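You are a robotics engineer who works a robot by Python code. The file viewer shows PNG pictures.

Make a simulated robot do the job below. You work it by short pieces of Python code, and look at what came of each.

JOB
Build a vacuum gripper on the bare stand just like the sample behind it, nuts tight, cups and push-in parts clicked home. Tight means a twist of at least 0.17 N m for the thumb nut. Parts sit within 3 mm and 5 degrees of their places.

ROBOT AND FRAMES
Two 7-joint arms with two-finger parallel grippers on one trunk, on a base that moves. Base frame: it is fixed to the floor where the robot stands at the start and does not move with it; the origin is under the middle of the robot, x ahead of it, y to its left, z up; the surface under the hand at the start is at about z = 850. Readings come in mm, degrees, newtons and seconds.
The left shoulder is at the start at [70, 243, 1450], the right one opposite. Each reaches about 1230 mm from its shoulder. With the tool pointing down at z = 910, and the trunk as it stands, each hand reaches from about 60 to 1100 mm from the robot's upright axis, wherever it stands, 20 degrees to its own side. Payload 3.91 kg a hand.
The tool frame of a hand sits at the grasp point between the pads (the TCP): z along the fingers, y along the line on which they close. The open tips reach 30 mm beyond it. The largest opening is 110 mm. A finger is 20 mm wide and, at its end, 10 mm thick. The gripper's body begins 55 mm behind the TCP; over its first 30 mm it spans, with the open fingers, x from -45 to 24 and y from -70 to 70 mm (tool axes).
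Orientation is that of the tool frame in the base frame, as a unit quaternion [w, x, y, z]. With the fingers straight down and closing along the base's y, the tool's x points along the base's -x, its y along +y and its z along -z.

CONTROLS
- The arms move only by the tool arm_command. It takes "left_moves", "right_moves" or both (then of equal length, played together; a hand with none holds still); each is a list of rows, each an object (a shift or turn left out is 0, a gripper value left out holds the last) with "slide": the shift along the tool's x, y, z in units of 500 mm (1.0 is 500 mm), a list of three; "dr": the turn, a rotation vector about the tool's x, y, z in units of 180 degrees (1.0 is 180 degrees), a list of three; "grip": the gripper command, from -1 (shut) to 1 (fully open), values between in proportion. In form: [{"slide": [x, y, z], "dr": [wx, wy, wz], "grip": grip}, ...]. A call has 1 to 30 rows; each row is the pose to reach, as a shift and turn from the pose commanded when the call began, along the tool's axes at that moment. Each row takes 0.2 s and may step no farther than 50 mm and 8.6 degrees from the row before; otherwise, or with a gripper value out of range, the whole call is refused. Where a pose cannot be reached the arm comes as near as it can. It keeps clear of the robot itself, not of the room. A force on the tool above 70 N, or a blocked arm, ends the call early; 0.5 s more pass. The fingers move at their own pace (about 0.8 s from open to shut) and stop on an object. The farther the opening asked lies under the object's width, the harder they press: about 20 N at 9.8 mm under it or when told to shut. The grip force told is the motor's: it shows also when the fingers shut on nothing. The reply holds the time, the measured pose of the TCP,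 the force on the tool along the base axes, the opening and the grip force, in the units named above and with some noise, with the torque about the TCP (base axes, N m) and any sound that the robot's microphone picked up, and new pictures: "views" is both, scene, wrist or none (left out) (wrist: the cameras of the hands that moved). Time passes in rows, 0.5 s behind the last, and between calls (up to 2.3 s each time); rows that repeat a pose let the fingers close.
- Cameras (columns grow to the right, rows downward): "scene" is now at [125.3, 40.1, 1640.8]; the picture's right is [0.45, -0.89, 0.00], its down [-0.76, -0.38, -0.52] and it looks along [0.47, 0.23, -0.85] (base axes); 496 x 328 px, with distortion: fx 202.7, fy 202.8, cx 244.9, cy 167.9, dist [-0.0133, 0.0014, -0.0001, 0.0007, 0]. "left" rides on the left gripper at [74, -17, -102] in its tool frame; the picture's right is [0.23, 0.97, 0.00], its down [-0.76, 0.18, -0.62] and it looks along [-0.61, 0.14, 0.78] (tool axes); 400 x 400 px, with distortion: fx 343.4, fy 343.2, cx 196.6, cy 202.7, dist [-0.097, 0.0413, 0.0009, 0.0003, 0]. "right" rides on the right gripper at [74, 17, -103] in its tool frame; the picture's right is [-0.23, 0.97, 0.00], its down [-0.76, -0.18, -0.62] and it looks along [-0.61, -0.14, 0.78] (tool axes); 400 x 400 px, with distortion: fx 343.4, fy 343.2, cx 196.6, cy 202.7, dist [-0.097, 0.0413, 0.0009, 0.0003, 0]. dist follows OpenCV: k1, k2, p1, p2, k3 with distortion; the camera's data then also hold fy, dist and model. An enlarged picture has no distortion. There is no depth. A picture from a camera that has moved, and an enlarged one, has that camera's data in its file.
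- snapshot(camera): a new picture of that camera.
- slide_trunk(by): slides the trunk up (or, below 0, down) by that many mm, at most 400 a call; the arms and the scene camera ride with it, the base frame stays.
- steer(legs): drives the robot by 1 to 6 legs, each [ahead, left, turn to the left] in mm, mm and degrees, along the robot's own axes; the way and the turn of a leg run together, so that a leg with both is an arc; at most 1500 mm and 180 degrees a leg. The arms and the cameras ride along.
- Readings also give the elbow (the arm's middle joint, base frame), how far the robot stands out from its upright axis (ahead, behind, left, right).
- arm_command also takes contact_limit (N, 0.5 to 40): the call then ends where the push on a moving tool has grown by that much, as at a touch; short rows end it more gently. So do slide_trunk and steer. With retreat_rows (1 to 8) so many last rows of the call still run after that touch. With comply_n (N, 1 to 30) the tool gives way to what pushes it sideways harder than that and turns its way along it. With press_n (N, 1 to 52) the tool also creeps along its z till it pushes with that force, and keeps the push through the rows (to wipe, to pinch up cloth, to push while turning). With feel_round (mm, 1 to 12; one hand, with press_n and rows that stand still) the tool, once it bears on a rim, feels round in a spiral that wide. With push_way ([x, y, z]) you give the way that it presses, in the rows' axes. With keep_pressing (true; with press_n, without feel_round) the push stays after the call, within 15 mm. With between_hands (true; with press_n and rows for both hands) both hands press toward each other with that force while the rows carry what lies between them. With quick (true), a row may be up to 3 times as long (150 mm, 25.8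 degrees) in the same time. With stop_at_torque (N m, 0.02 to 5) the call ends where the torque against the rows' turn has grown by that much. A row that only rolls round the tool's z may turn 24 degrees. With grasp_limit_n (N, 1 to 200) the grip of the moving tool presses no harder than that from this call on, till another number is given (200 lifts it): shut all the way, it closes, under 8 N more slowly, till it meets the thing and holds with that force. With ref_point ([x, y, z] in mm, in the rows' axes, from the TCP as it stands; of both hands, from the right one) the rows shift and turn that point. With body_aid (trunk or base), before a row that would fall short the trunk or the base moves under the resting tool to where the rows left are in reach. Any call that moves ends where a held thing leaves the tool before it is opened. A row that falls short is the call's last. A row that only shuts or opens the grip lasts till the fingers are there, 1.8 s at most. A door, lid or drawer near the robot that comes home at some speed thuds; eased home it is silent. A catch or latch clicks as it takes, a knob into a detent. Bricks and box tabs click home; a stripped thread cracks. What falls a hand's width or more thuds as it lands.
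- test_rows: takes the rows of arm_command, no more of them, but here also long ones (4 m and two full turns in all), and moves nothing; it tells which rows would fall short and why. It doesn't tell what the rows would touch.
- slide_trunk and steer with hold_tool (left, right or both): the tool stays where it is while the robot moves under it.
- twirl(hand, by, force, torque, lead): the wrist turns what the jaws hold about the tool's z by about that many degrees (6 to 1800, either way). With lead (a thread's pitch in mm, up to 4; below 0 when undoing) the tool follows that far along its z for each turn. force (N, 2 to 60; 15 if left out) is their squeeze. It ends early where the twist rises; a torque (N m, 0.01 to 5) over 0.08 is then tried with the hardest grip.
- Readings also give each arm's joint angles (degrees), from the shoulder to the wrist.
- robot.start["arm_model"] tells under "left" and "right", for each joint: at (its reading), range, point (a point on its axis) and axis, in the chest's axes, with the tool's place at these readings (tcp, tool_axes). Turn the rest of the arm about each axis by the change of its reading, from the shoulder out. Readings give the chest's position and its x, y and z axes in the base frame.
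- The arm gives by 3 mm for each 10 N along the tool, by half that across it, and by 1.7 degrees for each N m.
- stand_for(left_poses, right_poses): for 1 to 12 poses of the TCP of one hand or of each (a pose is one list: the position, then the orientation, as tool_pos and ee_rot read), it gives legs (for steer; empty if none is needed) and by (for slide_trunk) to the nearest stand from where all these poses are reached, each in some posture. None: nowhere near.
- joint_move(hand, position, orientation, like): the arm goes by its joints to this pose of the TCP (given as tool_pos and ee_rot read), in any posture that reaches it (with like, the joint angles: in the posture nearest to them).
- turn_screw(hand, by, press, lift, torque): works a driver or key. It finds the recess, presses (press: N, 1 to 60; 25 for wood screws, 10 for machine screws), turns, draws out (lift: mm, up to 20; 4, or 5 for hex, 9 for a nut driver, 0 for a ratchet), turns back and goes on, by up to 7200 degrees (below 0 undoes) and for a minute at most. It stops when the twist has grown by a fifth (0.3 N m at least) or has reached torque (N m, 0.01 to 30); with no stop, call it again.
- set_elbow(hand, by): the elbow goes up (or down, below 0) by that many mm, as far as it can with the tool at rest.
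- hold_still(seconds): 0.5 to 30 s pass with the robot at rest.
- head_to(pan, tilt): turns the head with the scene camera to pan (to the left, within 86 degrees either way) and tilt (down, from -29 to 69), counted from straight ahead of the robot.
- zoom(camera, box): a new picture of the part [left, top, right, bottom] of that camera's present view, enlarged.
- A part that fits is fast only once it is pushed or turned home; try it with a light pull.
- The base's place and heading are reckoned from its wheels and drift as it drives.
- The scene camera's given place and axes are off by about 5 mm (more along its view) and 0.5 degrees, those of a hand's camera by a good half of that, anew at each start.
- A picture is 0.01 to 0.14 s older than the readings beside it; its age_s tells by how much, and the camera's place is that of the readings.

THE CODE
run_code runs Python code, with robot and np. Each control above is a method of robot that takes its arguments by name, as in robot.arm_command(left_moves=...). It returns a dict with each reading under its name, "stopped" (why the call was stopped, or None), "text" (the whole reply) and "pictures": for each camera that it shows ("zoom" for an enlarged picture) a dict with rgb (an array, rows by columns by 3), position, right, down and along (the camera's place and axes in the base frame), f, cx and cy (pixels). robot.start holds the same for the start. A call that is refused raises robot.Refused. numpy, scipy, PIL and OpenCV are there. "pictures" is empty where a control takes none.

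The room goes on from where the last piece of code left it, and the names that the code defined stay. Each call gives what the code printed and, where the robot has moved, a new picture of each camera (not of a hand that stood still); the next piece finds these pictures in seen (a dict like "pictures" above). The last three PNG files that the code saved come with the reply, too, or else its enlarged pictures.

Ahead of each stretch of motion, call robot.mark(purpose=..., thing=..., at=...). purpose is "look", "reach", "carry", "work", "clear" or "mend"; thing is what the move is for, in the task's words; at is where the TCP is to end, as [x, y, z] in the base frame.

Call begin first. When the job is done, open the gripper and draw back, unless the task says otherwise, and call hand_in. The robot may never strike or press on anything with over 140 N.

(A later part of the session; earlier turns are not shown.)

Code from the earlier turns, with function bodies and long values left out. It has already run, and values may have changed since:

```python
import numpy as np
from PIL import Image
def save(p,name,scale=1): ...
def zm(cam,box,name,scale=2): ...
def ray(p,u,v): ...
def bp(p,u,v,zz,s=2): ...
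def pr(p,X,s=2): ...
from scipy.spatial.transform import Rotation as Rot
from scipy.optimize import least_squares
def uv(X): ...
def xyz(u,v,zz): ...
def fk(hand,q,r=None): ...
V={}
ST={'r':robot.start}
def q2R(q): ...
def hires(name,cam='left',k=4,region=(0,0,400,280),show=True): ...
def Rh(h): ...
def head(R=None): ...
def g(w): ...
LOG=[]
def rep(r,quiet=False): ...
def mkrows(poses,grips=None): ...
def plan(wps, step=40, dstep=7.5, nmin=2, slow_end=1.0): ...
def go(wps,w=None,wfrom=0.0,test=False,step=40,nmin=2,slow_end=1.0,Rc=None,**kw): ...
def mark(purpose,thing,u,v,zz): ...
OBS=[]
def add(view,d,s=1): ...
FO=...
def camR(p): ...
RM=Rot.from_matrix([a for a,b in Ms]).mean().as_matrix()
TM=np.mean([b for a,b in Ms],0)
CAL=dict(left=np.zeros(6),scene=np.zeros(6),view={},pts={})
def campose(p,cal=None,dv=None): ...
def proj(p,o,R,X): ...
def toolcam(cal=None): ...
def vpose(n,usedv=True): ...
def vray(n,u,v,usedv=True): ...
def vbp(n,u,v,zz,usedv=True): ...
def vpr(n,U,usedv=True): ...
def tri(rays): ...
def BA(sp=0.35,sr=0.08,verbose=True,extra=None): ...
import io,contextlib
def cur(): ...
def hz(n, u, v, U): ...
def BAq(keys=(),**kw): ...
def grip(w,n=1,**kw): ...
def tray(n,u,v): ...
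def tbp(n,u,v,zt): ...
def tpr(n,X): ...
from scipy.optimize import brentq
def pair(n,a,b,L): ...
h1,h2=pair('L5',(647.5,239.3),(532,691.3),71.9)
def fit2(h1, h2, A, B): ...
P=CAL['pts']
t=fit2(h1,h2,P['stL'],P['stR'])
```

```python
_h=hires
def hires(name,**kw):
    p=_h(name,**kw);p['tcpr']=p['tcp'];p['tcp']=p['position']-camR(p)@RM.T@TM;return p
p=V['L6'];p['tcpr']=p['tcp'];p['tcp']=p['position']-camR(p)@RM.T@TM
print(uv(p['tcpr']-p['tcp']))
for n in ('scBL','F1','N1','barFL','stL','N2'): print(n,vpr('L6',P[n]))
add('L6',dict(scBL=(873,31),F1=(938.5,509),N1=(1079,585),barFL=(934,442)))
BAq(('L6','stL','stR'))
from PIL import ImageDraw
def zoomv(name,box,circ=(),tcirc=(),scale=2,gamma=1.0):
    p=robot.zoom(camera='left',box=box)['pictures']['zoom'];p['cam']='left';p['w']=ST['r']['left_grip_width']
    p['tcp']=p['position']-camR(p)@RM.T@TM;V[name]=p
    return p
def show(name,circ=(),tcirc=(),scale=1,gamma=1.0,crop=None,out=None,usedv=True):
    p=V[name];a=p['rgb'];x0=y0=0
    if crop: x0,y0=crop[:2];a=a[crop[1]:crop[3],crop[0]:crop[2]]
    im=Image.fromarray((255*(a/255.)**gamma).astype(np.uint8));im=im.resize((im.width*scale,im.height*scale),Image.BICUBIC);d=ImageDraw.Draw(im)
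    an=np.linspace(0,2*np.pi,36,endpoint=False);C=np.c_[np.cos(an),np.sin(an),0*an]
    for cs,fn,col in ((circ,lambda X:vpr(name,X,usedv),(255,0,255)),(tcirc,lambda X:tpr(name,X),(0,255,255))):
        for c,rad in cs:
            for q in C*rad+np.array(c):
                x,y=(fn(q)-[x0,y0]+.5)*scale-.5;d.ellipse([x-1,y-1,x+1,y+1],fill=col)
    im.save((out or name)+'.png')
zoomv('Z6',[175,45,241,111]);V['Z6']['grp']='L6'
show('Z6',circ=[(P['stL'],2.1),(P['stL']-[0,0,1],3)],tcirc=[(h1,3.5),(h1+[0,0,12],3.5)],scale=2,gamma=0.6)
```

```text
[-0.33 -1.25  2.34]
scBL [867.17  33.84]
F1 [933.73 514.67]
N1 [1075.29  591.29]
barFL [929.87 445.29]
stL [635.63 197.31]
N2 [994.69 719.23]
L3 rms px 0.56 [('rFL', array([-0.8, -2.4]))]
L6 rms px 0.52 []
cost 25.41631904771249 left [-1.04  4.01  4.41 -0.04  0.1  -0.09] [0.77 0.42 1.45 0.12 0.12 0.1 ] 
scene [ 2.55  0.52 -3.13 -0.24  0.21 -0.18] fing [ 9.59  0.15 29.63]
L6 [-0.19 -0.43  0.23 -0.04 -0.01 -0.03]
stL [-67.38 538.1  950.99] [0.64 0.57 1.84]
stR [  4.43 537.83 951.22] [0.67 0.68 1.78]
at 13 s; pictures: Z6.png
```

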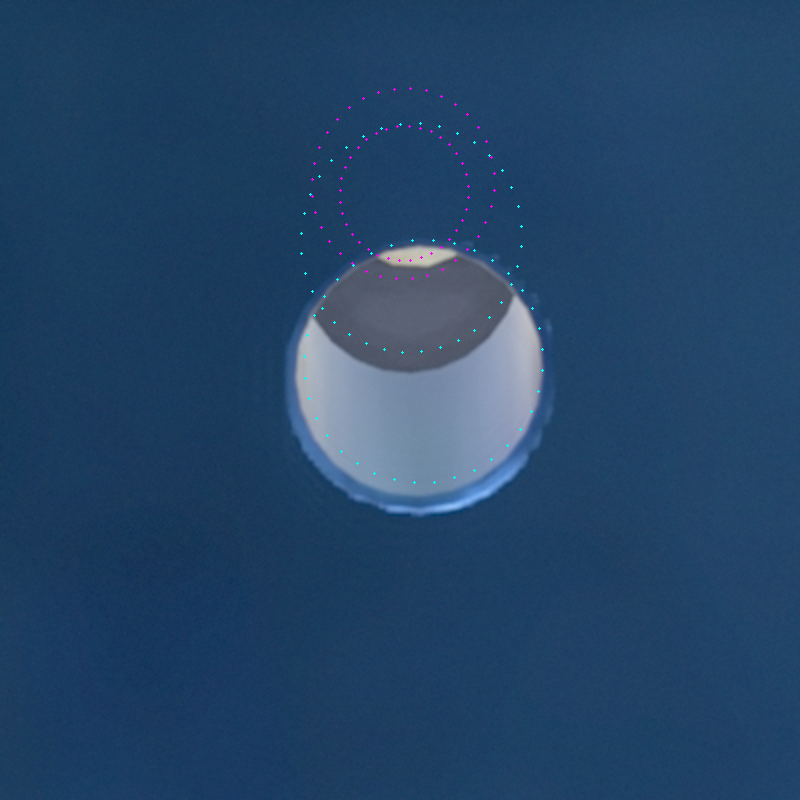

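```python
def setlam(lam):
    for n,p in V.items():
        if p['cam']=='left' and 'tcpr' in p:
            if 'pos0' not in p: p['pos0']=p['position'].copy();p['tcp0']=p['tcp'].copy()
            d=lam*(p['tcpr']-p['tcp0']);p['position']=p['pos0']+d;p['tcp']=p['tcp0']+d
for lam in (-0.5,0,0.5,1.0):
    setlam(lam);print('lam',lam);BAq(('L0','L1','L2','L3','L4','L6','stL','stR'),sp=0.2,sr=0.04)
setlam(0)
for n in ('L0','L1','L2','L3','L4','L6'):
    p=V[n];print(n,uv(p['tcp']),uv(p['tcpr']-p['tcp']),np.degrees(uv(Rot.from_matrix(q2R(p['q'])@RM@camR(p).T).as_rotvec())))
for l in LOG: print(l['chest position'],l['left_joint angles'])
```

```text
lam -0.5
L0 rms px 0.65 []
L1 rms px 0.59 []
L2 rms px 0.61 []
L3 rms px 0.69 [('rFL', array([-0.8, -2.8]))]
L4 rms px 0.36 []
L6 rms px 0.99 []
cost 54.74134235780546 left [-2.73  4.55  6.69  0.05  0.2  -0.03] [0.73 0.39 1.44 0.11 0.1  0.09] 
scene [ 3.58 -0.41 -2.35 -0.38  0.23 -0.1 ] fing [ 9.39 -0.81 29.52]
L0 [ 0.13 -0.01  0.07 -0.01 -0.03  0.  ]
L1 [-0.16  0.33 -0.23  0.05  0.04  0.03]
L2 [ 0.2  -0.11 -0.02 -0.01 -0.01 -0.  ]
L3 [-1.31  0.15  0.07 -0.    0.03  0.  ]
L4 [ 0.61 -0.02 -0.07  0.01 -0.01 -0.01]
L6 [-0.11 -0.33  0.16 -0.02 -0.01 -0.02]
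stL [-66.31 538.61 948.54] [0.59 0.55 1.82]
stR [  5.64 538.21 948.66] [0.62 0.65 1.76]
lam 0
L0 rms px 0.53 []
L1 rms px 0.50 []
L2 rms px 0.45 []
L3 rms px 0.63 [('rFL', array([-0.8, -2.7]))]
L4 rms px 0.34 []
L6 rms px 0.64 []
cost 31.31311067573563 left [-1.92  4.27  5.55  0.01  0.16 -0.07] [0.67 0.35 1.37 0.09 0.09 0.08] 
scene [ 3.19  0.38 -2.26 -0.29  0.22 -0.17] fing [ 9.49 -0.33 29.55]
L0 [ 0.02 -0.01  0.03 -0.   -0.01 -0.  ]
L1 [ 0.02  0.14 -0.07  0.02  0.    0.02]
L2 [ 0.09  0.07 -0.03  0.01 -0.01  0.01]
L3 [-0.51  0.11  0.02 -0.    0.03  0.  ]
L4 [ 0.3  -0.04 -0.05  0.01 -0.   -0.01]
L6 [-0.06 -0.31  0.11 -0.02 -0.01 -0.02]
stL [-66.72 538.4  949.61] [0.56 0.51 1.73]
stR [  5.11 538.06 949.95] [0.59 0.62 1.68]
lam 0.5
L0 rms px 0.49 []
L1 rms px 0.51 []
L2 rms px 0.40 []
L3 rms px 0.56 [('rFL', array([-0.8, -2.4]))]
L4 rms px 0.34 []
L6 rms px 0.38 []
cost 23.531796667037383 left [-0.73  3.69  4.02 -0.11  0.08 -0.15] [0.64 0.32 1.32 0.09 0.09 0.08] 
scene [ 2.58  1.79 -2.63 -0.14  0.2  -0.24] fing [ 9.63  0.33 29.66]
L0 [-0.07 -0.01 -0.   -0.    0.01 -0.01]
L1 [ 0.21 -0.02  0.08 -0.01 -0.03  0.02]
L2 [-0.06  0.29 -0.09  0.03  0.01  0.01]
L3 [-0.04  0.07  0.01 -0.    0.    0.01]
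L4 [ 0.01 -0.05 -0.02  0.01 -0.   -0.01]
L6 [-0.03 -0.25  0.02 -0.02  0.   -0.02]
stL [-67.47 538.09 951.12] [0.55 0.49 1.67]
stR [  4.24 537.84 951.63] [0.58 0.6  1.62]
lam 1.0
L0 rms px 0.50 []
L1 rms px 0.62 []
L2 rms px 0.45 []
L3 rms px 0.55 [('rFL', array([-0.8, -2.1]))]
L4 rms px 0.36 []
L6 rms px 0.54 []
cost 35.64724275521469 left [ 0.52  3.05  2.47 -0.26 -0.   -0.23] [0.66 0.36 1.31 0.1  0.09 0.08] 
scene [ 1.71  3.18 -3.14  0.01  0.19 -0.3 ] fing [ 9.78  1.04 29.83]
L0 [-0.14 -0.01 -0.02 -0.    0.03 -0.01]
L1 [ 0.44 -0.16  0.24 -0.04 -0.06  0.01]
L2 [-0.22  0.6  -0.14  0.04  0.03  0.01]
L3 [ 0.38  0.04  0.02  0.   -0.03  0.02]
L4 [-0.3  -0.06  0.    0.    0.   -0.01]
L6 [-0.   -0.17 -0.07 -0.01  0.01 -0.01]
stL [-68.35 537.78 952.74] [0.57 0.52 1.68]
stR [  3.26 537.62 953.34] [0.6  0.62 1.62]
L0 [-361.43  647.13 1136.74] [-0.44  0.88  0.56] [-0.09  0.    0.07]
L1 [-163.47  577.13 1076.11] [-0.78  0.03 -0.81] [-0.01 -0.14 -0.02]
L2 [ -53.97  540.19 1041.02] [ 1.04  0.25 -0.42] [ 0.09 -0.02 -0.05]
L3 [ 149.18  522.25 1006.05] [-1.15 -1.27  0.65] [ 0.05  0.06 -0.  ]
L4 [238.38 501.92 893.2 ] [0.06 1.21 0.5 ] [ 0.01 -0.08 -0.01]
L6 [-31.26 538.5  989.26] [-0.33 -1.25  2.34] [ 0.18 -0.09 -0.16]
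[11.2, 7.0, 1449.7] [2.8, 66.6, -18.8, 137.9, 62.2, -97.4, 25.6]
[13.2, 5.5, 1450.9] [17.5, 54.4, -39.1, 137.2, 54.1, -103.5, 8.4]
[13.5, 4.0, 1449.6] [40.0, 36.0, -66.2, 124.9, 51.3, -103.3, 8.4]
[13.5, 4.1, 1449.6] [40.0, 36.0, -66.2, 124.9, 51.3, -103.2, 8.4]
[14.0, 1.8, 1449.1] [37.8, 26.2, -72.6, 110.7, 43.6, -96.2, 7.1]
[14.0, 1.8, 1449.1] [37.8, 26.3, -72.5, 110.8, 43.6, -96.1, 7.2]
[12.6, 5.6, 1448.6] [32.8, 58.3, -62.7, 133.6, 53.4, -91.1, 0.6]
at 13 s; pictures: none, as the robot has not moved
```

```python
LAM=0.5
def hires(name,**kw):
    p=_h(name,**kw);p['tcpr']=p['tcp'];p['tcp']=p['position']-camR(p)@RM.T@TM;setlam(LAM);return p
def zoomv(name,box,grp=None):
    p=robot.zoom(camera='left',box=box)['pictures']['zoom'];p['cam']='left';p['w']=ST['r']['left_grip_width']
    p['tcpr']=np.array(ST['r']['left_tool_pos']);p['tcp']=p['position']-camR(p)@RM.T@TM;V[name]=p
    if grp: p['grp']=grp
    setlam(LAM);return p
def cur():
    if ST.get('for') is not ST['r']:
        p=robot.snapshot(camera='left')['pictures']['left'];R=camR(p);U,_,Vt=np.linalg.svd(R);Rt=U@Vt@RM.T
        a=np.array(p['position'])-Rt@TM;b=np.array(ST['r']['left_tool_pos'])
        ST['pose']=(a+LAM*(b-a),Rt);ST['for']=ST['r'];ST['diff']=uv(b-a);LOG[-1]['campose']=(a,Rt)
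    return ST['pose']
ST['for']=None
setlam(LAM);BAq(('L6','stL','stR'),sp=0.3,sr=0.05)
h1,h2=pair('L6',(647.5,239.8),(532,691.5),71.9);print(h1,h2)
def toworld(n,X):
    o,R=vpose(n);ot,Rt=toolcam();return uv(o+R@Rt.T@(np.array(X)-ot))
a,b=toworld('L6',h1+[0,0,12]),toworld('L6',h2+[0,0,12]);print(a,b,P['stL']-a,P['stR']-b)
zoomv('Z6',[175,45,241,111],'L6')
show('Z6',circ=[(P['stL'],2.1),(P['stL']-[0,0,1],3)],tcirc=[(h1,3.5),(h1+[0,0,12],3.5)],scale=2,gamma=0.6)
```

```text
L3 rms px 0.55 [('rFL', array([-0.8, -2.3]))]
L6 rms px 0.35 []
cost 21.409059811855364 left [-0.45  3.67  3.64 -0.11  0.06 -0.14] [0.72 0.37 1.39 0.1  0.11 0.09] 
scene [ 2.09  1.5  -2.98 -0.15  0.21 -0.24] fing [ 9.66  0.49 29.68]
L6 [-0.05 -0.36  0.04 -0.02  0.   -0.02]
stL [-67.75 537.97 951.71] [0.6  0.54 1.76]
stR [  3.96 537.74 952.09] [0.64 0.64 1.71]
[36.35 -0.05 21.7 ] [-35.55  -0.05  21.7 ]
[-67.34 537.65 956.63] [  4.56 537.64 956.9 ] [-0.41  0.32 -4.92] [-0.6   0.11 -4.81]
at 13 s; pictures: Z6.png
```

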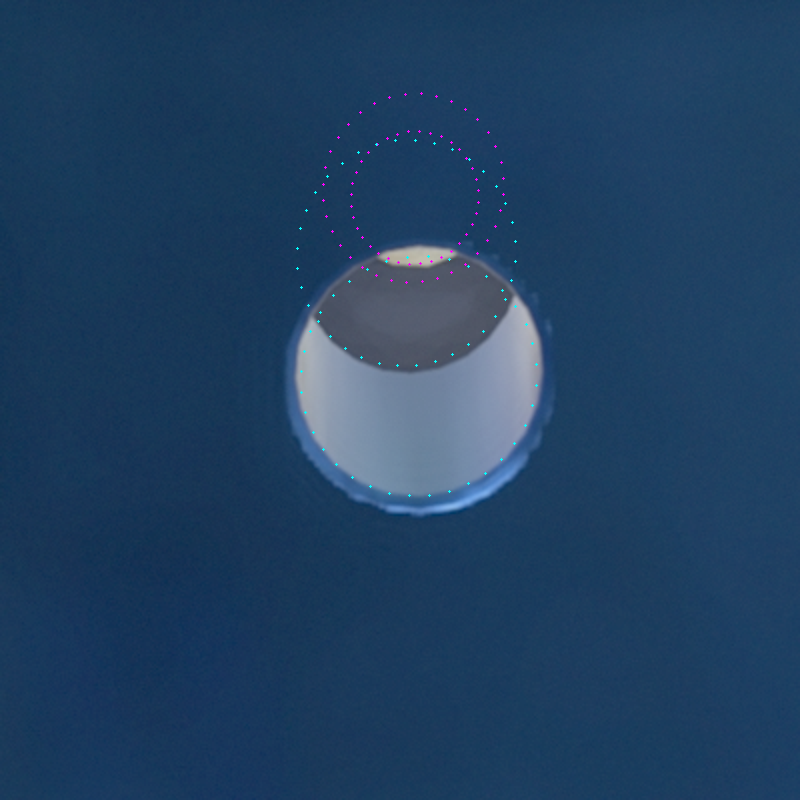

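```python
def rel(steps,w=None,dh=None,quiet=False,**kw):
    # steps: offsets (du,dv,dz) from the present commanded pose; orientation kept (or turned by dh about the vertical)
    P0,R0=cur();poses=[]
    for i,s in enumerate(steps):
        R=R0 if dh is None else Rot.from_rotvec([0,0,np.radians(dh if np.isscalar(dh) else dh[i])]).as_matrix()@R0
        poses.append((P0+xyz(*s),R))
    gr=None if w is None else [None if a is None else g(a) for a in (w if isinstance(w,list) else [w]*len(steps))]
    return rep(robot.arm_command(left_moves=mkrows(poses,gr),**kw),quiet)
def down(du,dv,dz,first=2,step=5,**kw):
    zs=[-first]+list(np.linspace(-first,dz,int(np.ceil((-dz-first)/step))+1)[1:])
    return rel([(du,dv,a) for a in zs],**kw)
r=down(-0.5,0.2,-53,contact_limit=6,dh=-0.1)
p=hires('L7',k=3)
```

```text
t 15.6 uvz [-32.15 536.5  941.64] hd 112.9 tilt [0.21 0.05] F [-0.83  1.11 -2.1 ] T [-0.03 -0.03  0.01] w 59.5 ff 20.1 stop stopped in row 12 (left hand): the force on the tool changed by as much as was asked; the commanded pose now lies on the row's line, as far along as the tool got ["left joints allow a turn about the tool's z of: [180.0, -210.0]", "stopped in row 12 (left hand): the force on the tool changed by as much as was asked; the commanded pose now lies on the row's line, as far along as the tool got"]
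at 16 s; pictures: scene, left, L7.png
```

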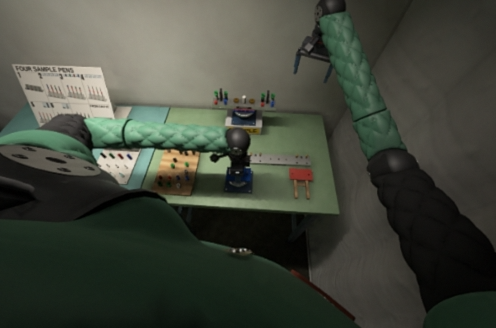

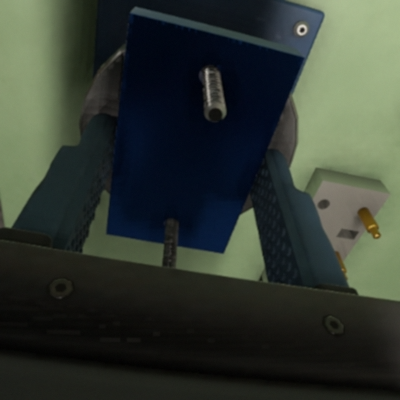

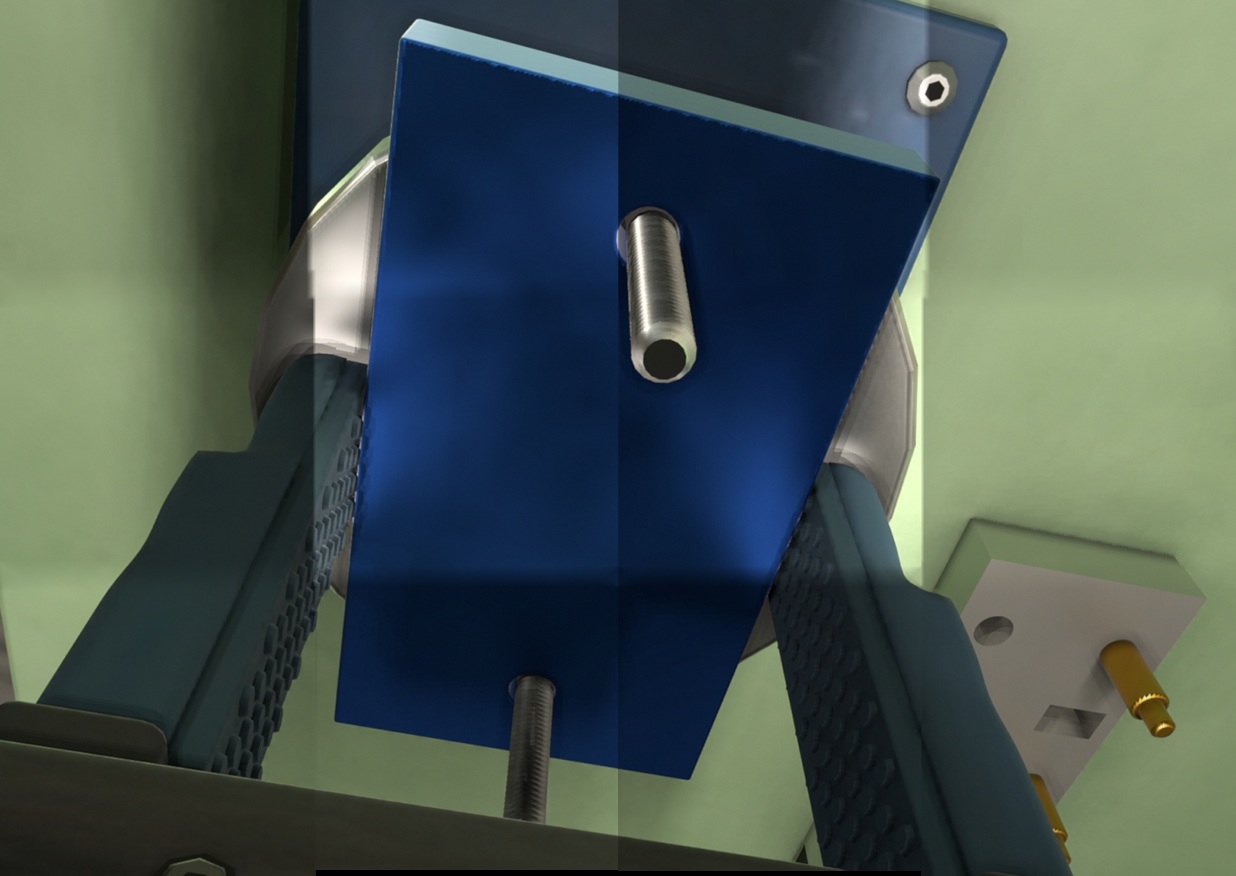

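```python
add('L7',dict(stL=(664.5,358.5),scBL=(934,91),F1=(993.5,630.5),N1=(1163,730),barFL=(993,560)))
BAq(('L6','L7','stL','stR','rh1','rh2','rFL','rBL','rFR','rBR','S1','C','F1','F2'),sp=0.5,sr=0.05);print(ST['diff'])
zm('scene',[275,160,330,205],'rack')
```

```text
L1 rms px 0.64 [('barFL', array([-1.3,  2.3]))]
L3 rms px 0.54 [('rFL', array([-0.8, -2.3]))]
L6 rms px 0.31 []
L7 rms px 0.49 []
cost 23.770829985202624 left [-0.25  3.91  3.25 -0.01  0.08 -0.12] [0.73 0.4  1.42 0.11 0.11 0.1 ] 
scene [ 1.69  0.86 -3.19 -0.19  0.22 -0.23] fing [ 9.68  0.63 29.73]
L6 [-0.14 -0.6   0.12 -0.01 -0.   -0.01]
L7 [ 0.67 -0.12  0.16  0.01  0.02  0.01]
stL [-68.1  537.74 952.01] [0.62 0.59 1.76]
stR [  3.66 537.52 952.47] [0.67 0.7  1.73]
F1 [ 14.04 639.1  864.28] [0.85 0.7  1.83]
F2 [ 58.03 639.67 864.67] [0.97 0.76 1.98]
S1 [105.76 656.5  864.52] [0.88 0.75 1.88]
C [141.91 657.75 863.75] [0.97 0.78 1.94]
rh1 [201.41 584.47 864.98] [0.96 0.87 2.1 ]
rh2 [273.28 584.21 864.91] [0.93 1.   1.93]
rBL [188.22 612.43 863.57] [1.21 0.85 2.33]
rBR [287.21 612.08 864.81] [1.06 1.04 1.98]
rFR [287.6  556.83 864.27] [0.81 0.99 1.77]
rFL [188.58 558.27 860.93] [0.72 0.77 1.82]
[ 0.61 -0.23 -0.68]
at 16 s; pictures: rack.png
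```

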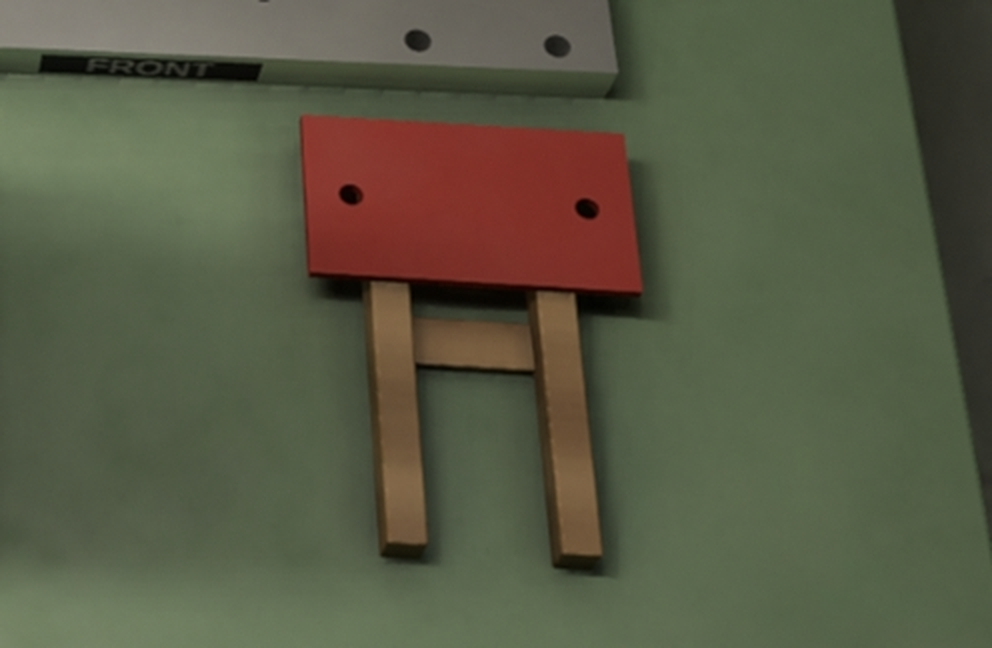

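```python
u0,v0,z0=uv(cur()[0])
mark('clear','blue plate',u0,v0,z0)
r=grip(67)
mark('reach','red plate',237.5,584.4,888.5)
r=go([(u0,v0,z0+22,113),(60,552,975,113),(222,583,945,113),(237.5,584.4,912,112.8),(237.5,584.4,889,112.8)],slow_end=0.7)
p=hires('L8',k=3)
```

```text
t 16.3 uvz [-32.06 536.2  941.76] hd 112.9 tilt [ 0.24 -0.01] F [0.34 1.05 0.1 ] T [-0.02  0.01  0.  ] w 66.3 ff 0.2 stop None ["left joints allow a turn about the tool's z of: [180.0, -210.0]"]
t 19.1 uvz [238.44 584.13 889.46] hd 112.9 tilt [-0.32 -0.23] F [ 0.79 -0.44  0.4 ] T [ 0.04  0.   -0.01] w 66.3 ff 0.1 stop None ["left joints allow a turn about the tool's z of: [190.0, -220.0]"]
at 19 s; pictures: scene, left, L8.png
```

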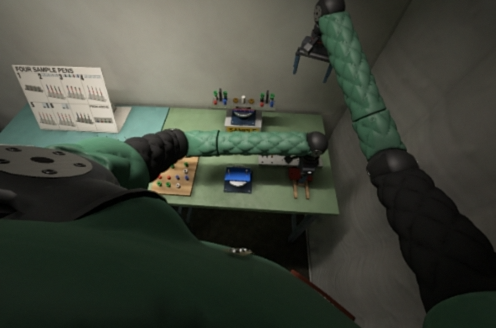

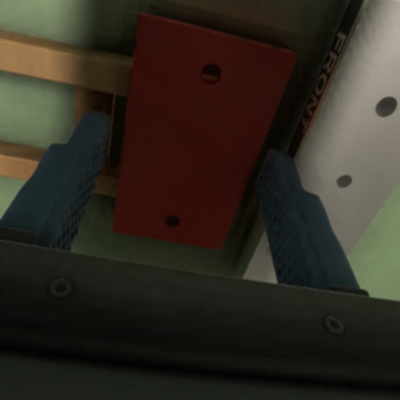

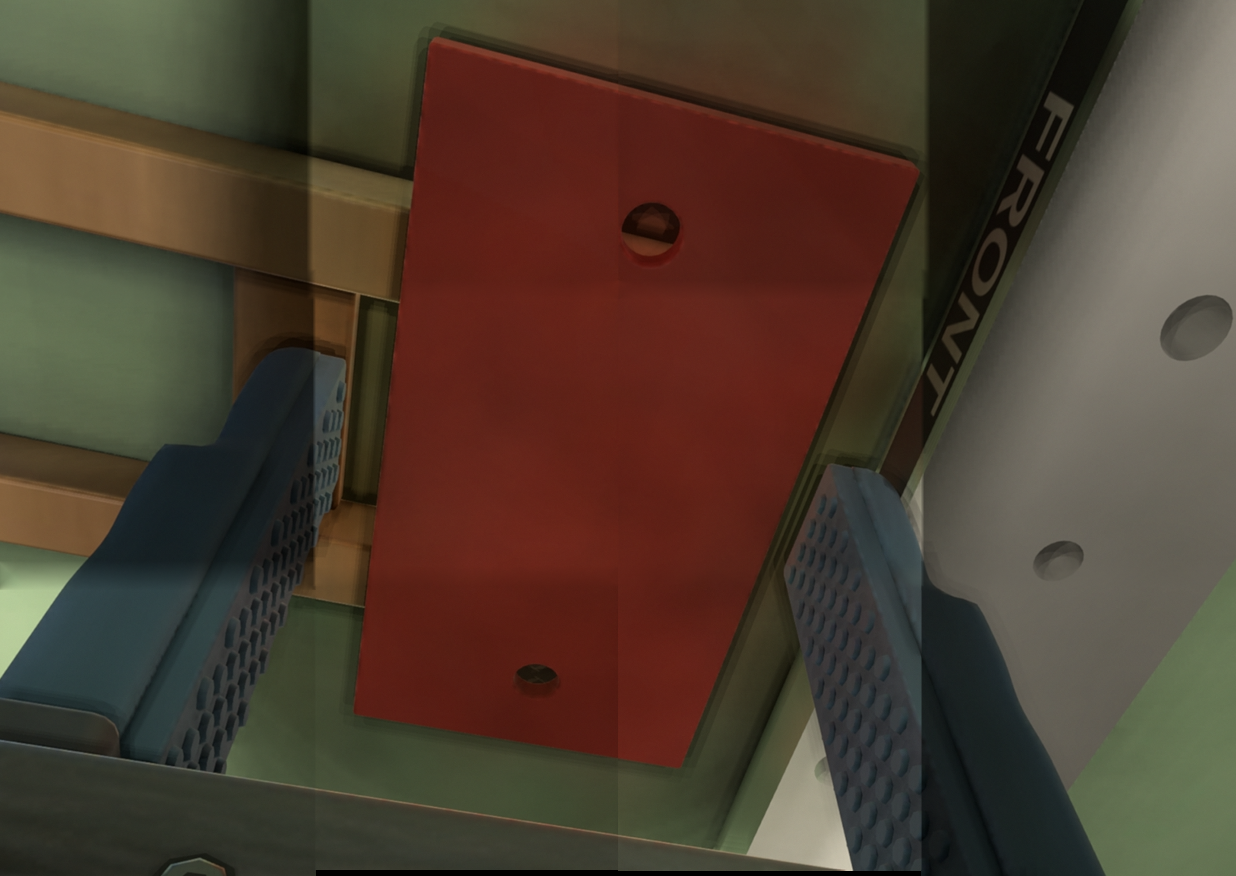

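```python
add('L8',dict(rh1=(652,234),rh2=(538,680),rBL=(920,168),rBR=(683,767),rFR=(356,713),C=(1196.5,327.5),S2=(1058.5,560.5)))
OBS[:]=[o for o in OBS if o[1]!='rFL']
FO+= [('L8',1,-1,346,359),('L8',1,1,830,464),('L8',-1,1,785,571)]
BAq(('L8','stL','stR','rh1','rh2','S1','C','S2','F1','F2'),sp=0.5,sr=0.05);print(ST['diff'])
r=grip(0)
p=hires('L9',k=3)
```

```text
L1 rms px 1.17 [('stL', array([-2.8, -0.4])), ('barFL', array([-0.5,  2.6]))]
L2 rms px 5.94 [('stL', array([ 1.4, -3.9])), ('C', array([27.4, -0.6]))]
L3 rms px 24.02 [('rh1', array([-4.3,  1.8])), ('rBR', array([ 5.4, -2.5])), ('C', array([-53.7, 119.8]))]
L8 rms px 26.18 [('C', array([ 0.7, -2.7])), ('S2', array([  4.3, -97.8]))]
s_bar rms px 22.03 [('C', array([59.1, -0.1])), ('S2', array([71.6, 10.7]))]
cost 1396.33770985637 left [-0.76  2.84  2.47 -0.22  0.42 -0.46] [0.73 0.39 1.33 0.12 0.13 0.1 ] 
scene [-16.41 -16.72  -8.08  -1.27   1.22  -0.25] fing [ 9.65  0.98 30.05]
L8 [-1.02  0.03  3.13  3.39  0.02  2.35]
stL [-71.07 536.64 957.64] [0.7  0.67 1.93]
stR [ -0.44 537.   957.21] [0.72 0.76 1.79]
F1 [ 12.24 639.46 864.22] [0.87 0.63 1.81]
F2 [ 56.94 641.03 862.78] [0.99 0.68 1.98]
S1 [105.62 658.82 861.42] [0.9  0.64 1.89]
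C [206.66 713.66 784.04] [2.24 1.49 3.18]
S2 [369.39 946.6  409.27] [63.95 11.97 85.65]
rh1 [200.57 583.   867.83] [0.83 0.66 2.04]
rh2 [275.87 586.71 860.85] [0.9  0.92 1.91]
[ 0.26 -0.69 -0.32]
t 20.1 uvz [237.77 584.16 888.72] hd 113.0 tilt [-0.15  0.14] F [0.25 0.33 0.5 ] T [-0.01 -0.02  0.  ] w 55.1 ff 20.3 stop None ["left joints allow a turn about the tool's z of: [190.0, -220.0]"]
at 20 s; pictures: scene, left, L9.png
```

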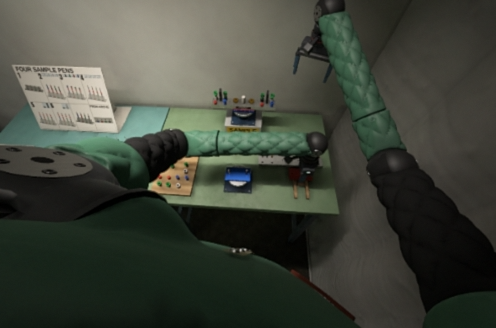

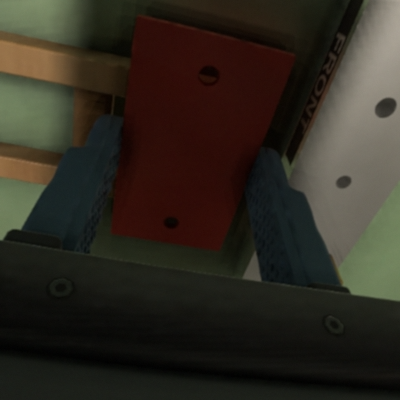

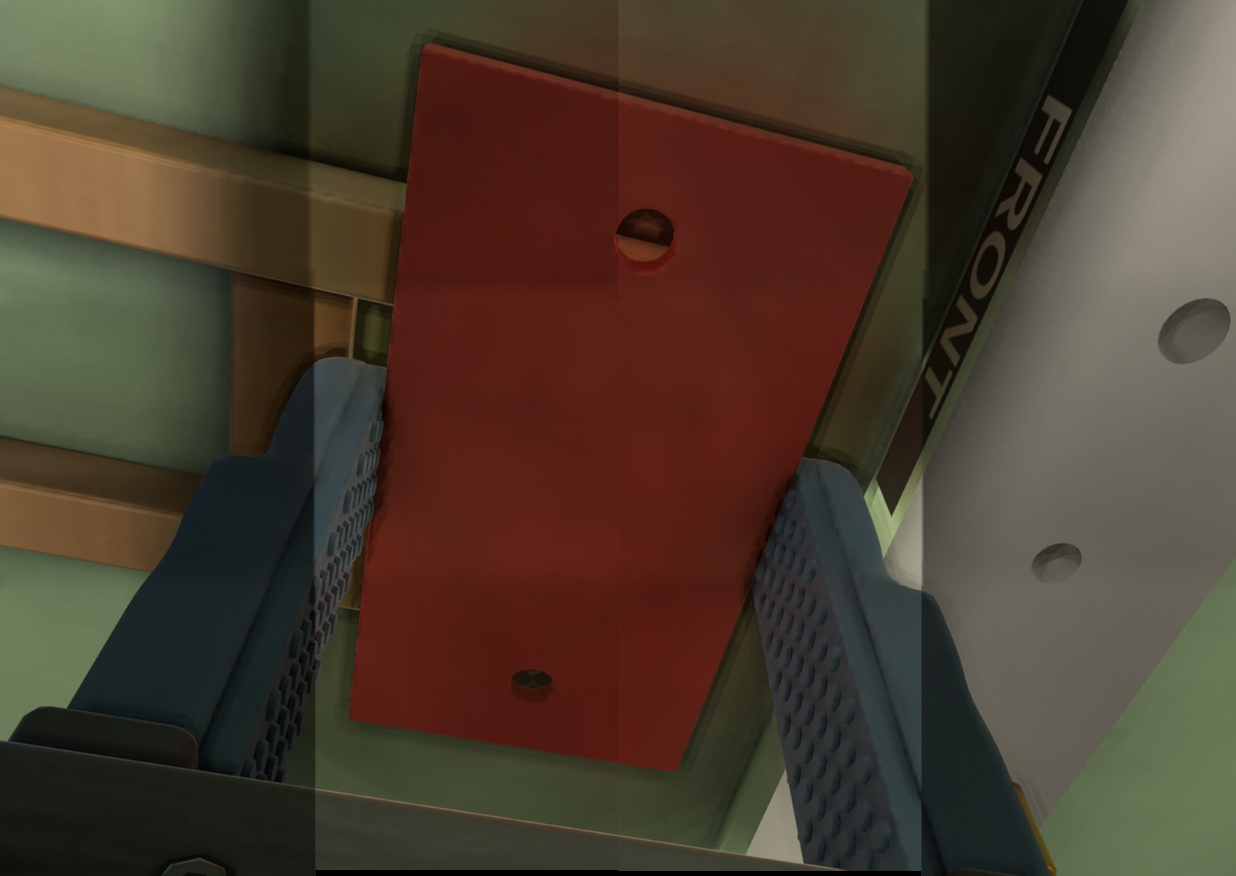

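```python
OBS[:]=[o for o in OBS if not(o[0]=='L8' and o[1] in('C','S2'))]
for k in ('C','S2'): CAL['pts'].pop(k)
CAL['view'].pop('L8')
BAq((),sp=0.5,sr=0.05)
print(vbp('L8',1196.5,327.5,864.5),vbp('L8',1058.5,560.5,864.5))
for k in ('F1','F2','S1','C','S2','N1','N2','N3'): print(k,P[k])
print([vbp('s_bar',u/2-.25,v/2-.25,864.5) for u,v in [(693,358),(810,363),(564,318)]])
print([vbp('L3',u,v,864.5) for u,v in [(1222,172),(1138,325),(1067,453)]])
```

```text
L1 rms px 0.65 [('barFL', array([-1.4,  2.3]))]
cost 22.91610080018456 left [ 0.18  3.69  2.76 -0.06  0.03 -0.15] [0.66 0.36 1.34 0.1  0.1  0.09] 
scene [ 0.97  1.21 -3.65 -0.15  0.24 -0.26] fing [ 9.72  0.92 29.78]
[197.27 653.99 864.5 ] [233.54 654.57 864.5 ]
F1 [ 13.74 639.1  865.04]
F2 [ 57.72 639.69 865.45]
S1 [105.49 656.56 865.27]
C [141.64 657.82 864.54]
S2 [177.92 658.83 863.98]
N1 [ 13.   668.73 889.77]
N2 [ 57.12 669.89 889.13]
N3 [224.6  672.28 890.23]
[array([225.86, 643.59, 864.5 ]), array([269.96, 644.41, 864.5 ]), array([177.81, 658.46, 864.5 ])]
[array([105.57, 657.01, 864.5 ]), array([141.67, 657.86, 864.5 ]), array([177.7 , 658.51, 864.5 ])]
at 20 s; pictures: none, as the robot has not moved
```

```python
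zm('scene',[200,125,345,215],'now')
for l in LOG[-3:]: print(l['text']);print()
```

```text
time: 16.3
left_tool_pos: [481.1, 238.7, 941.4]
left_ee_rot: [0.002, 0.553, 0.833, -0.001]
left_force: [1.1, 0.1, 0.1]
left_mean force: [-0.04, 0.02, -0.68]
left_torque: [0.0, 0.02, 0.0]
left_grip_width: 66.3
left_finger_force: 0.2
left_joint angles: [30.1, 57.4, -64.5, 130.0, 49.5, -87.5, -0.8]
left_elbow: [245.8, 679.2, 1181.8]
right_tool_pos: [878.1, 127.3, 1181.7]
right_ee_rot: [-0.001, 0.0, 1.0, -0.002]
right_force: [-0.1, 0.0, -0.3]
right_mean force: [-0.04, 0.31, -0.41]
right_torque: [-0.01, -0.03, 0.0]
right_grip_width: 110.0
right_finger_force: 0.0
right_joint angles: [57.4, -1.8, -42.9, 73.4, 38.6, -116.3, 47.5]
right_elbow: [538.8, -202.3, 1182.7]
left joints allow a turn about the tool's z of: [180.0, -210.0]
trunk travel left (down, up): [-895.0, 45.0]
robot x, y, heading: [0.6, 1.4, -0.2]
stands out: [946.0, 270.0, 773.0, 316.0]
chest position: [12.2, 5.3, 1448.7]
chest axes: [[1.0, 0.0, -0.0089], [0.0, 1.0, -0.0037], [0.0089, 0.0037, 1.0]]
head pan, tilt: [26.6, 58.1]

time: 19.1
left_tool_pos: [630.6, 8.5, 889.3]
left_ee_rot: [-0.003, 0.553, 0.833, 0.001]
left_force: [-0.1, -0.9, 0.4]
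left_torque: [0.02, -0.04, -0.01]
left_grip_width: 66.3
left_finger_force: 0.1
left_joint angles: [39.9, 26.9, -69.0, 104.0, 46.0, -94.2, -0.2]
left_elbow: [398.6, 460.4, 1076.3]
right_tool_pos: [878.1, 128.0, 1180.6]
right_ee_rot: [-0.001, 0.0, 1.0, -0.001]
right_force: [0.4, -0.7, 0.3]
right_torque: [0.01, 0.0, 0.0]
right_grip_width: 110.0
right_finger_force: 0.1
right_joint angles: [57.4, -1.9, -42.9, 73.5, 38.5, -116.5, 47.7]
right_elbow: [538.1, -200.2, 1181.4]
left joints allow a turn about the tool's z of: [190.0, -220.0]
trunk travel left (down, up): [-895.0, 45.0]
robot x, y, heading: [0.6, 1.4, -0.2]
stands out: [946.0, 270.0, 545.0, 319.0]
chest position: [15.4, 1.9, 1448.6]
chest axes: [[0.9999, -0.0002, -0.0104], [0.0002, 1.0, -0.0017], [0.0104, 0.0017, 0.9999]]
head pan, tilt: [26.6, 58.1]

time: 20.1
left_tool_pos: [630.5, 8.9, 889.0]
left_ee_rot: [0.0, 0.553, 0.833, 0.0]
left_force: [0.4, -0.1, 0.5]
left_mean force: [0.0, -0.09, 0.27]
left_torque: [-0.02, 0.0, 0.0]
left_grip_width: 55.1
left_finger_force: 20.3
left_joint angles: [39.8, 27.0, -69.1, 104.0, 45.7, -94.1, -0.2]
left_elbow: [399.0, 457.6, 1073.9]
right_tool_pos: [877.9, 128.5, 1180.7]
right_ee_rot: [-0.001, 0.0, 1.0, -0.002]
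right_force: [-0.2, -0.6, 0.5]
right_mean force: [-0.02, -0.37, -0.06]
right_torque: [0.01, -0.01, -0.02]
right_grip_width: 110.0
right_finger_force: 0.1
right_joint angles: [57.5, -1.9, -42.9, 73.5, 38.5, -116.5, 47.7]
right_elbow: [538.1, -200.2, 1181.4]
left joints allow a turn about the tool's z of: [190.0, -220.0]
trunk travel left (down, up): [-895.0, 45.0]
robot x, y, heading: [0.6, 1.4, -0.2]
stands out: [946.0, 270.0, 546.0, 318.0]
chest position: [15.2, 2.1, 1448.6]
chest axes: [[0.9999, 0.0, -0.0102], [0.0, 1.0, -0.0019], [0.0102, 0.0019, 0.9999]]
head pan, tilt: [26.6, 58.1]
at 20 s; pictures: now.png
```

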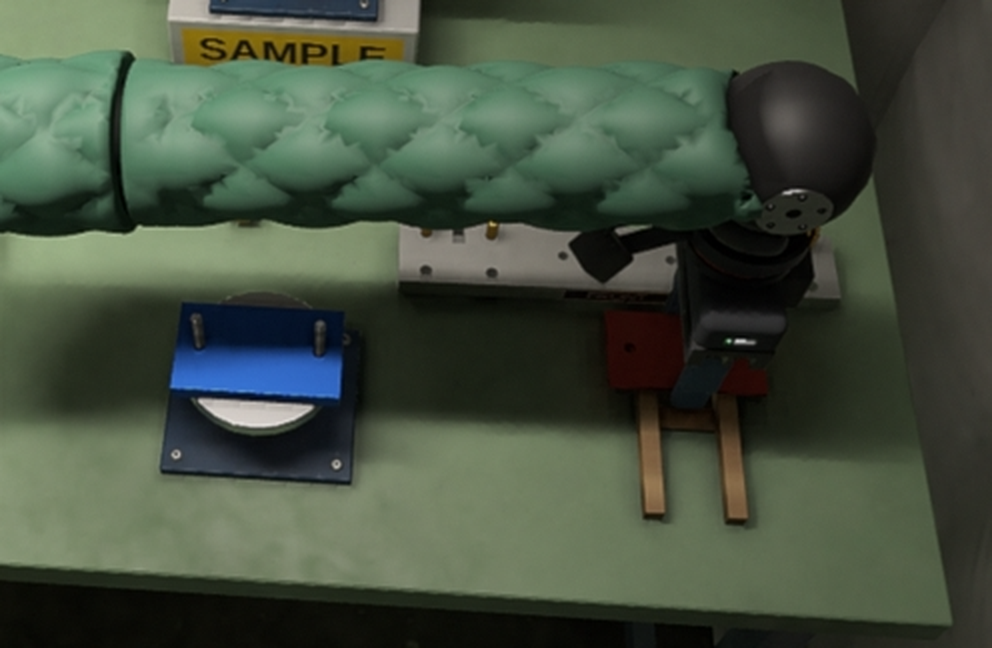

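```python
add('L8',dict(C2=(1196.5,327.5),S22=(1058.5,560.5)))
h1,h2=pair('L9',(646,241),(532.5,685.5),71.9);print(h1,h2)
print([tbp('L9',*q,h1[2]) for q in [(423,50),(913,176),(678,771),(350,719)]])
t=fit2(h1,h2,P['stL'],P['stR']);print(t,P['stL'],P['stR'])
zb=h1[2]+4.5
mark('carry','red plate',t[0],t[1],950)
r=go([(232,583,925,113),(110,555,998,113),(t[0]+8,t[1]+1,998,t[2]),(t[0],t[1],952.5+zb+5,t[2])],slow_end=0.6)
p=hires('L10',k=3)
```

```text
[36.   0.  23.2] [-35.9  -0.   23.2]
[array([ 49.82, -27.87,  23.2 ]), array([49.93, 27.57, 23.2 ]), array([-49.57,  27.97,  23.2 ]), array([-49.99, -27.8 ,  23.2 ])]
[-32.5  537.53 112.86] [-68.43 537.62 952.7 ] [  3.32 537.44 953.16]
t 22.9 uvz [-32.57 540.2  985.69] hd 112.5 tilt [-0.04  0.08] F [-0.17 -0.15 -0.3 ] T [-0.05 -0.01  0.02] w 55.1 ff 19.6 stop None ["left joints allow a turn about the tool's z of: [180.0, -200.0]"]
at 23 s; pictures: scene, left, L10.png
```

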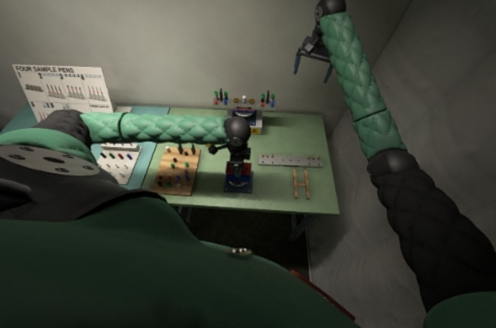

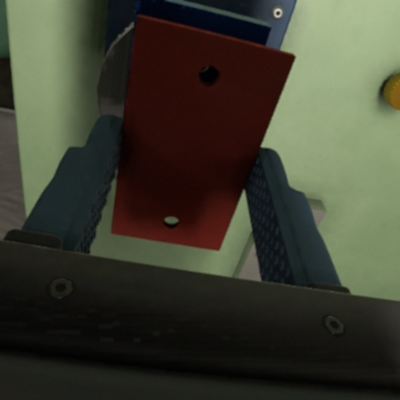

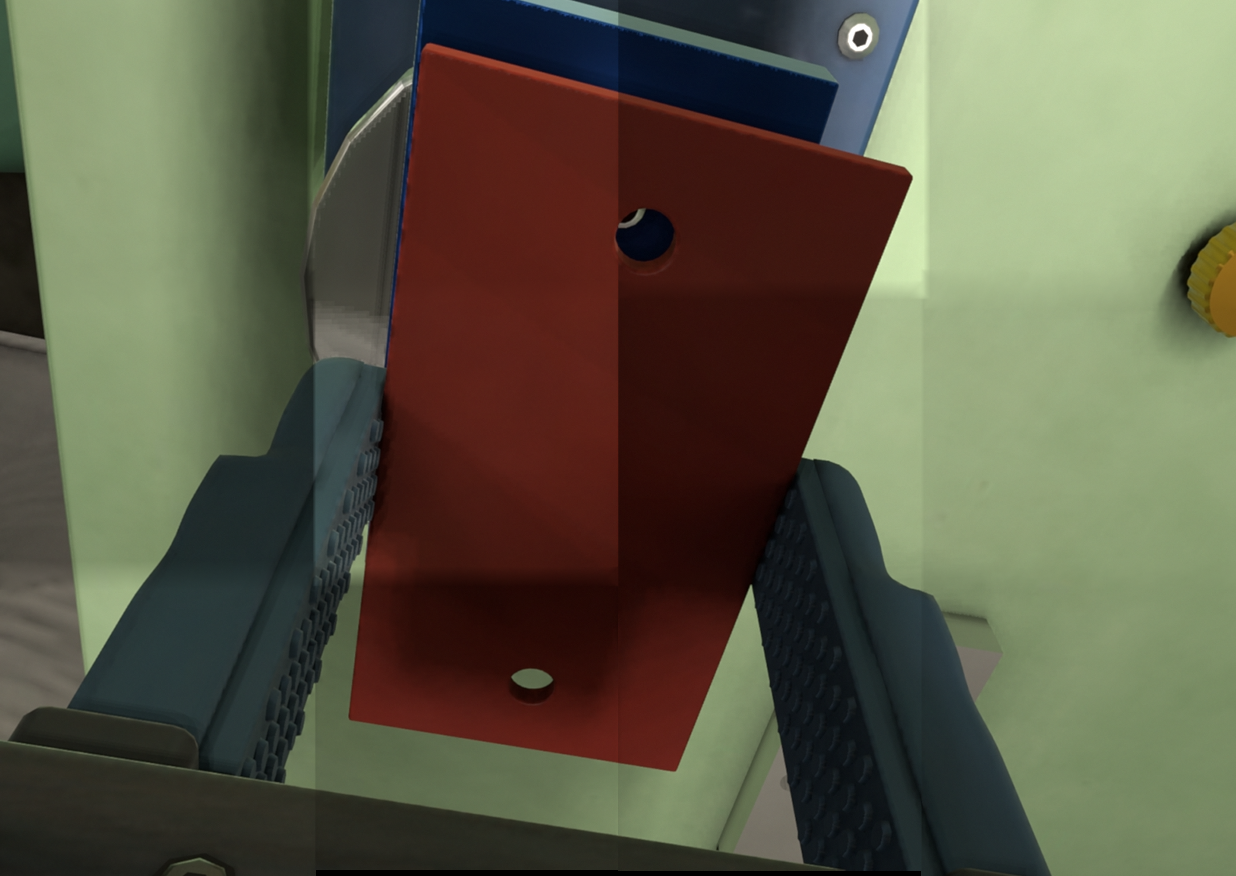

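```python
add('L10',dict(scBL=(860,37.5),stL=(620,203)))
BAq(('L10','stL','stR'),sp=0.5,sr=0.05);print(ST['diff'])
a,b=toworld('L10',h1+[0,0,4.5]),toworld('L10',h2+[0,0,4.5]);print(a,b,P['stL']-a,P['stR']-b)
zoomv('Z10',[175,45,241,111],'L10')
show('Z10',circ=[(P['stL'],2.0),(P['stL']-[0,0,1],3)],tcirc=[(h1,3.5),(h1+[0,0,4.5],3.5)],scale=2,gamma=0.6)
```

```text
L1 rms px 0.65 [('barFL', array([-1.4,  2.4]))]
L10 rms px 0.53 []
cost 24.91311931574785 left [ 0.18  3.7   2.85 -0.07  0.02 -0.13] [0.64 0.36 1.32 0.1  0.1  0.09] 
scene [-0.14  0.71 -3.96 -0.18  0.31 -0.25] fing [ 9.72  0.9  29.78]
L10 [ 0.34 -0.54  0.05 -0.01  0.02  0.  ]
stL [-68.73 537.52 953.  ] [0.54 0.54 1.61]
stR [  3.09 537.4  953.27] [0.6  0.64 1.6 ]
[-0.37 -0.13 -0.77]
[-67.96 540.66 958.06] [  3.94 540.   958.01] [-0.77 -3.13 -5.06] [-0.85 -2.6  -4.74]
at 23 s; pictures: Z10.png
```

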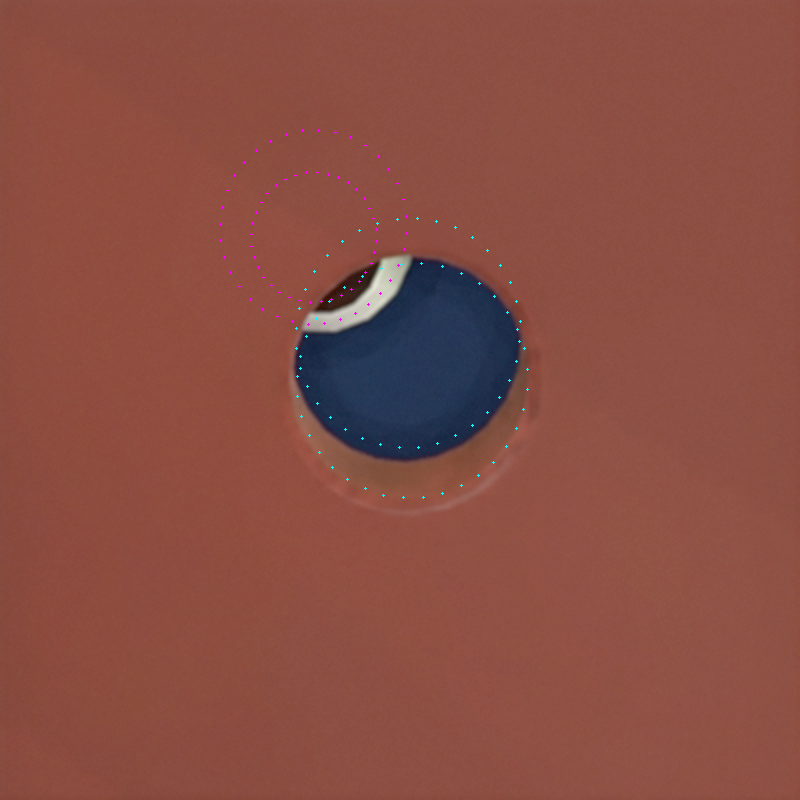

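```python
r=rel([(-0.7,-2.8,-1.5),(-0.7,-2.8,-3)],dh=0.4)
zoomv('Z11',[175,45,241,111]);print(ST['diff'])
show('Z11',circ=[(P['stL'],2.0),(P['stL']-[0,0,1],3)],tcirc=[(h1,3.5),(h1+[0,0,4.5],3.5)],scale=2,gamma=0.6)
a,b=toworld('Z11',h1+[0,0,4.5]),toworld('Z11',h2+[0,0,4.5]);print(a,b,P['stL']-a,P['stR']-b)
```

```text
t 23.8 uvz [-33.21 536.77 982.46] hd 112.9 tilt [0.02 0.01] F [0.93 0.15 0.6 ] T [ 0.02 -0.02  0.  ] w 55.1 ff 19.4 stop None ["left joints allow a turn about the tool's z of: [180.0, -200.0]"]
[1.22 0.3  1.27]
[-69.2  536.83 954.74] [  2.7  536.71 954.77] [ 0.47  0.69 -1.74] [ 0.39  0.69 -1.5 ]
at 24 s; pictures: scene, left, Z11.png
```

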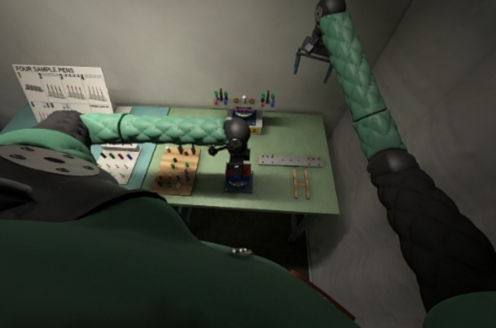

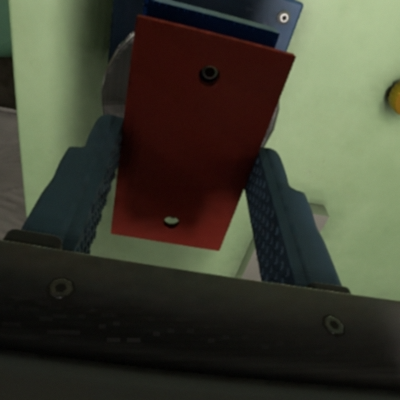

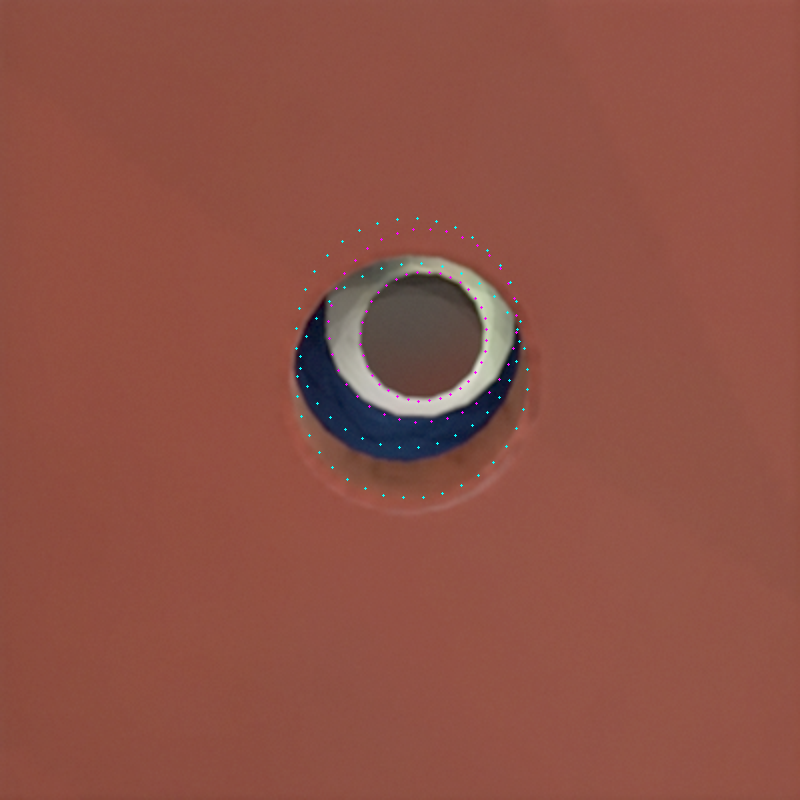

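```python
r=down(0.2,0.5,-37,first=1,contact_limit=5)
p=hires('L11',k=3)
```

```text
t 26.2 uvz [-33.74 537.92 950.96] hd 112.9 tilt [-0.03 -0.15] F [ 0.22  0.01 -0.6 ] T [ 0.01 -0.   -0.01] w 55.1 ff 20.2 stop stopped in row 9 (left hand): the force on the tool changed by as much as was asked; the commanded pose now lies on the row's line, as far along as the tool got ["left joints allow a turn about the tool's z of: [180.0, -200.0]", "stopped in row 9 (left hand): the force on the tool changed by as much as was asked; the commanded pose now lies on the row's line, as far along as the tool got"]
at 26 s; pictures: scene, left, L11.png
```

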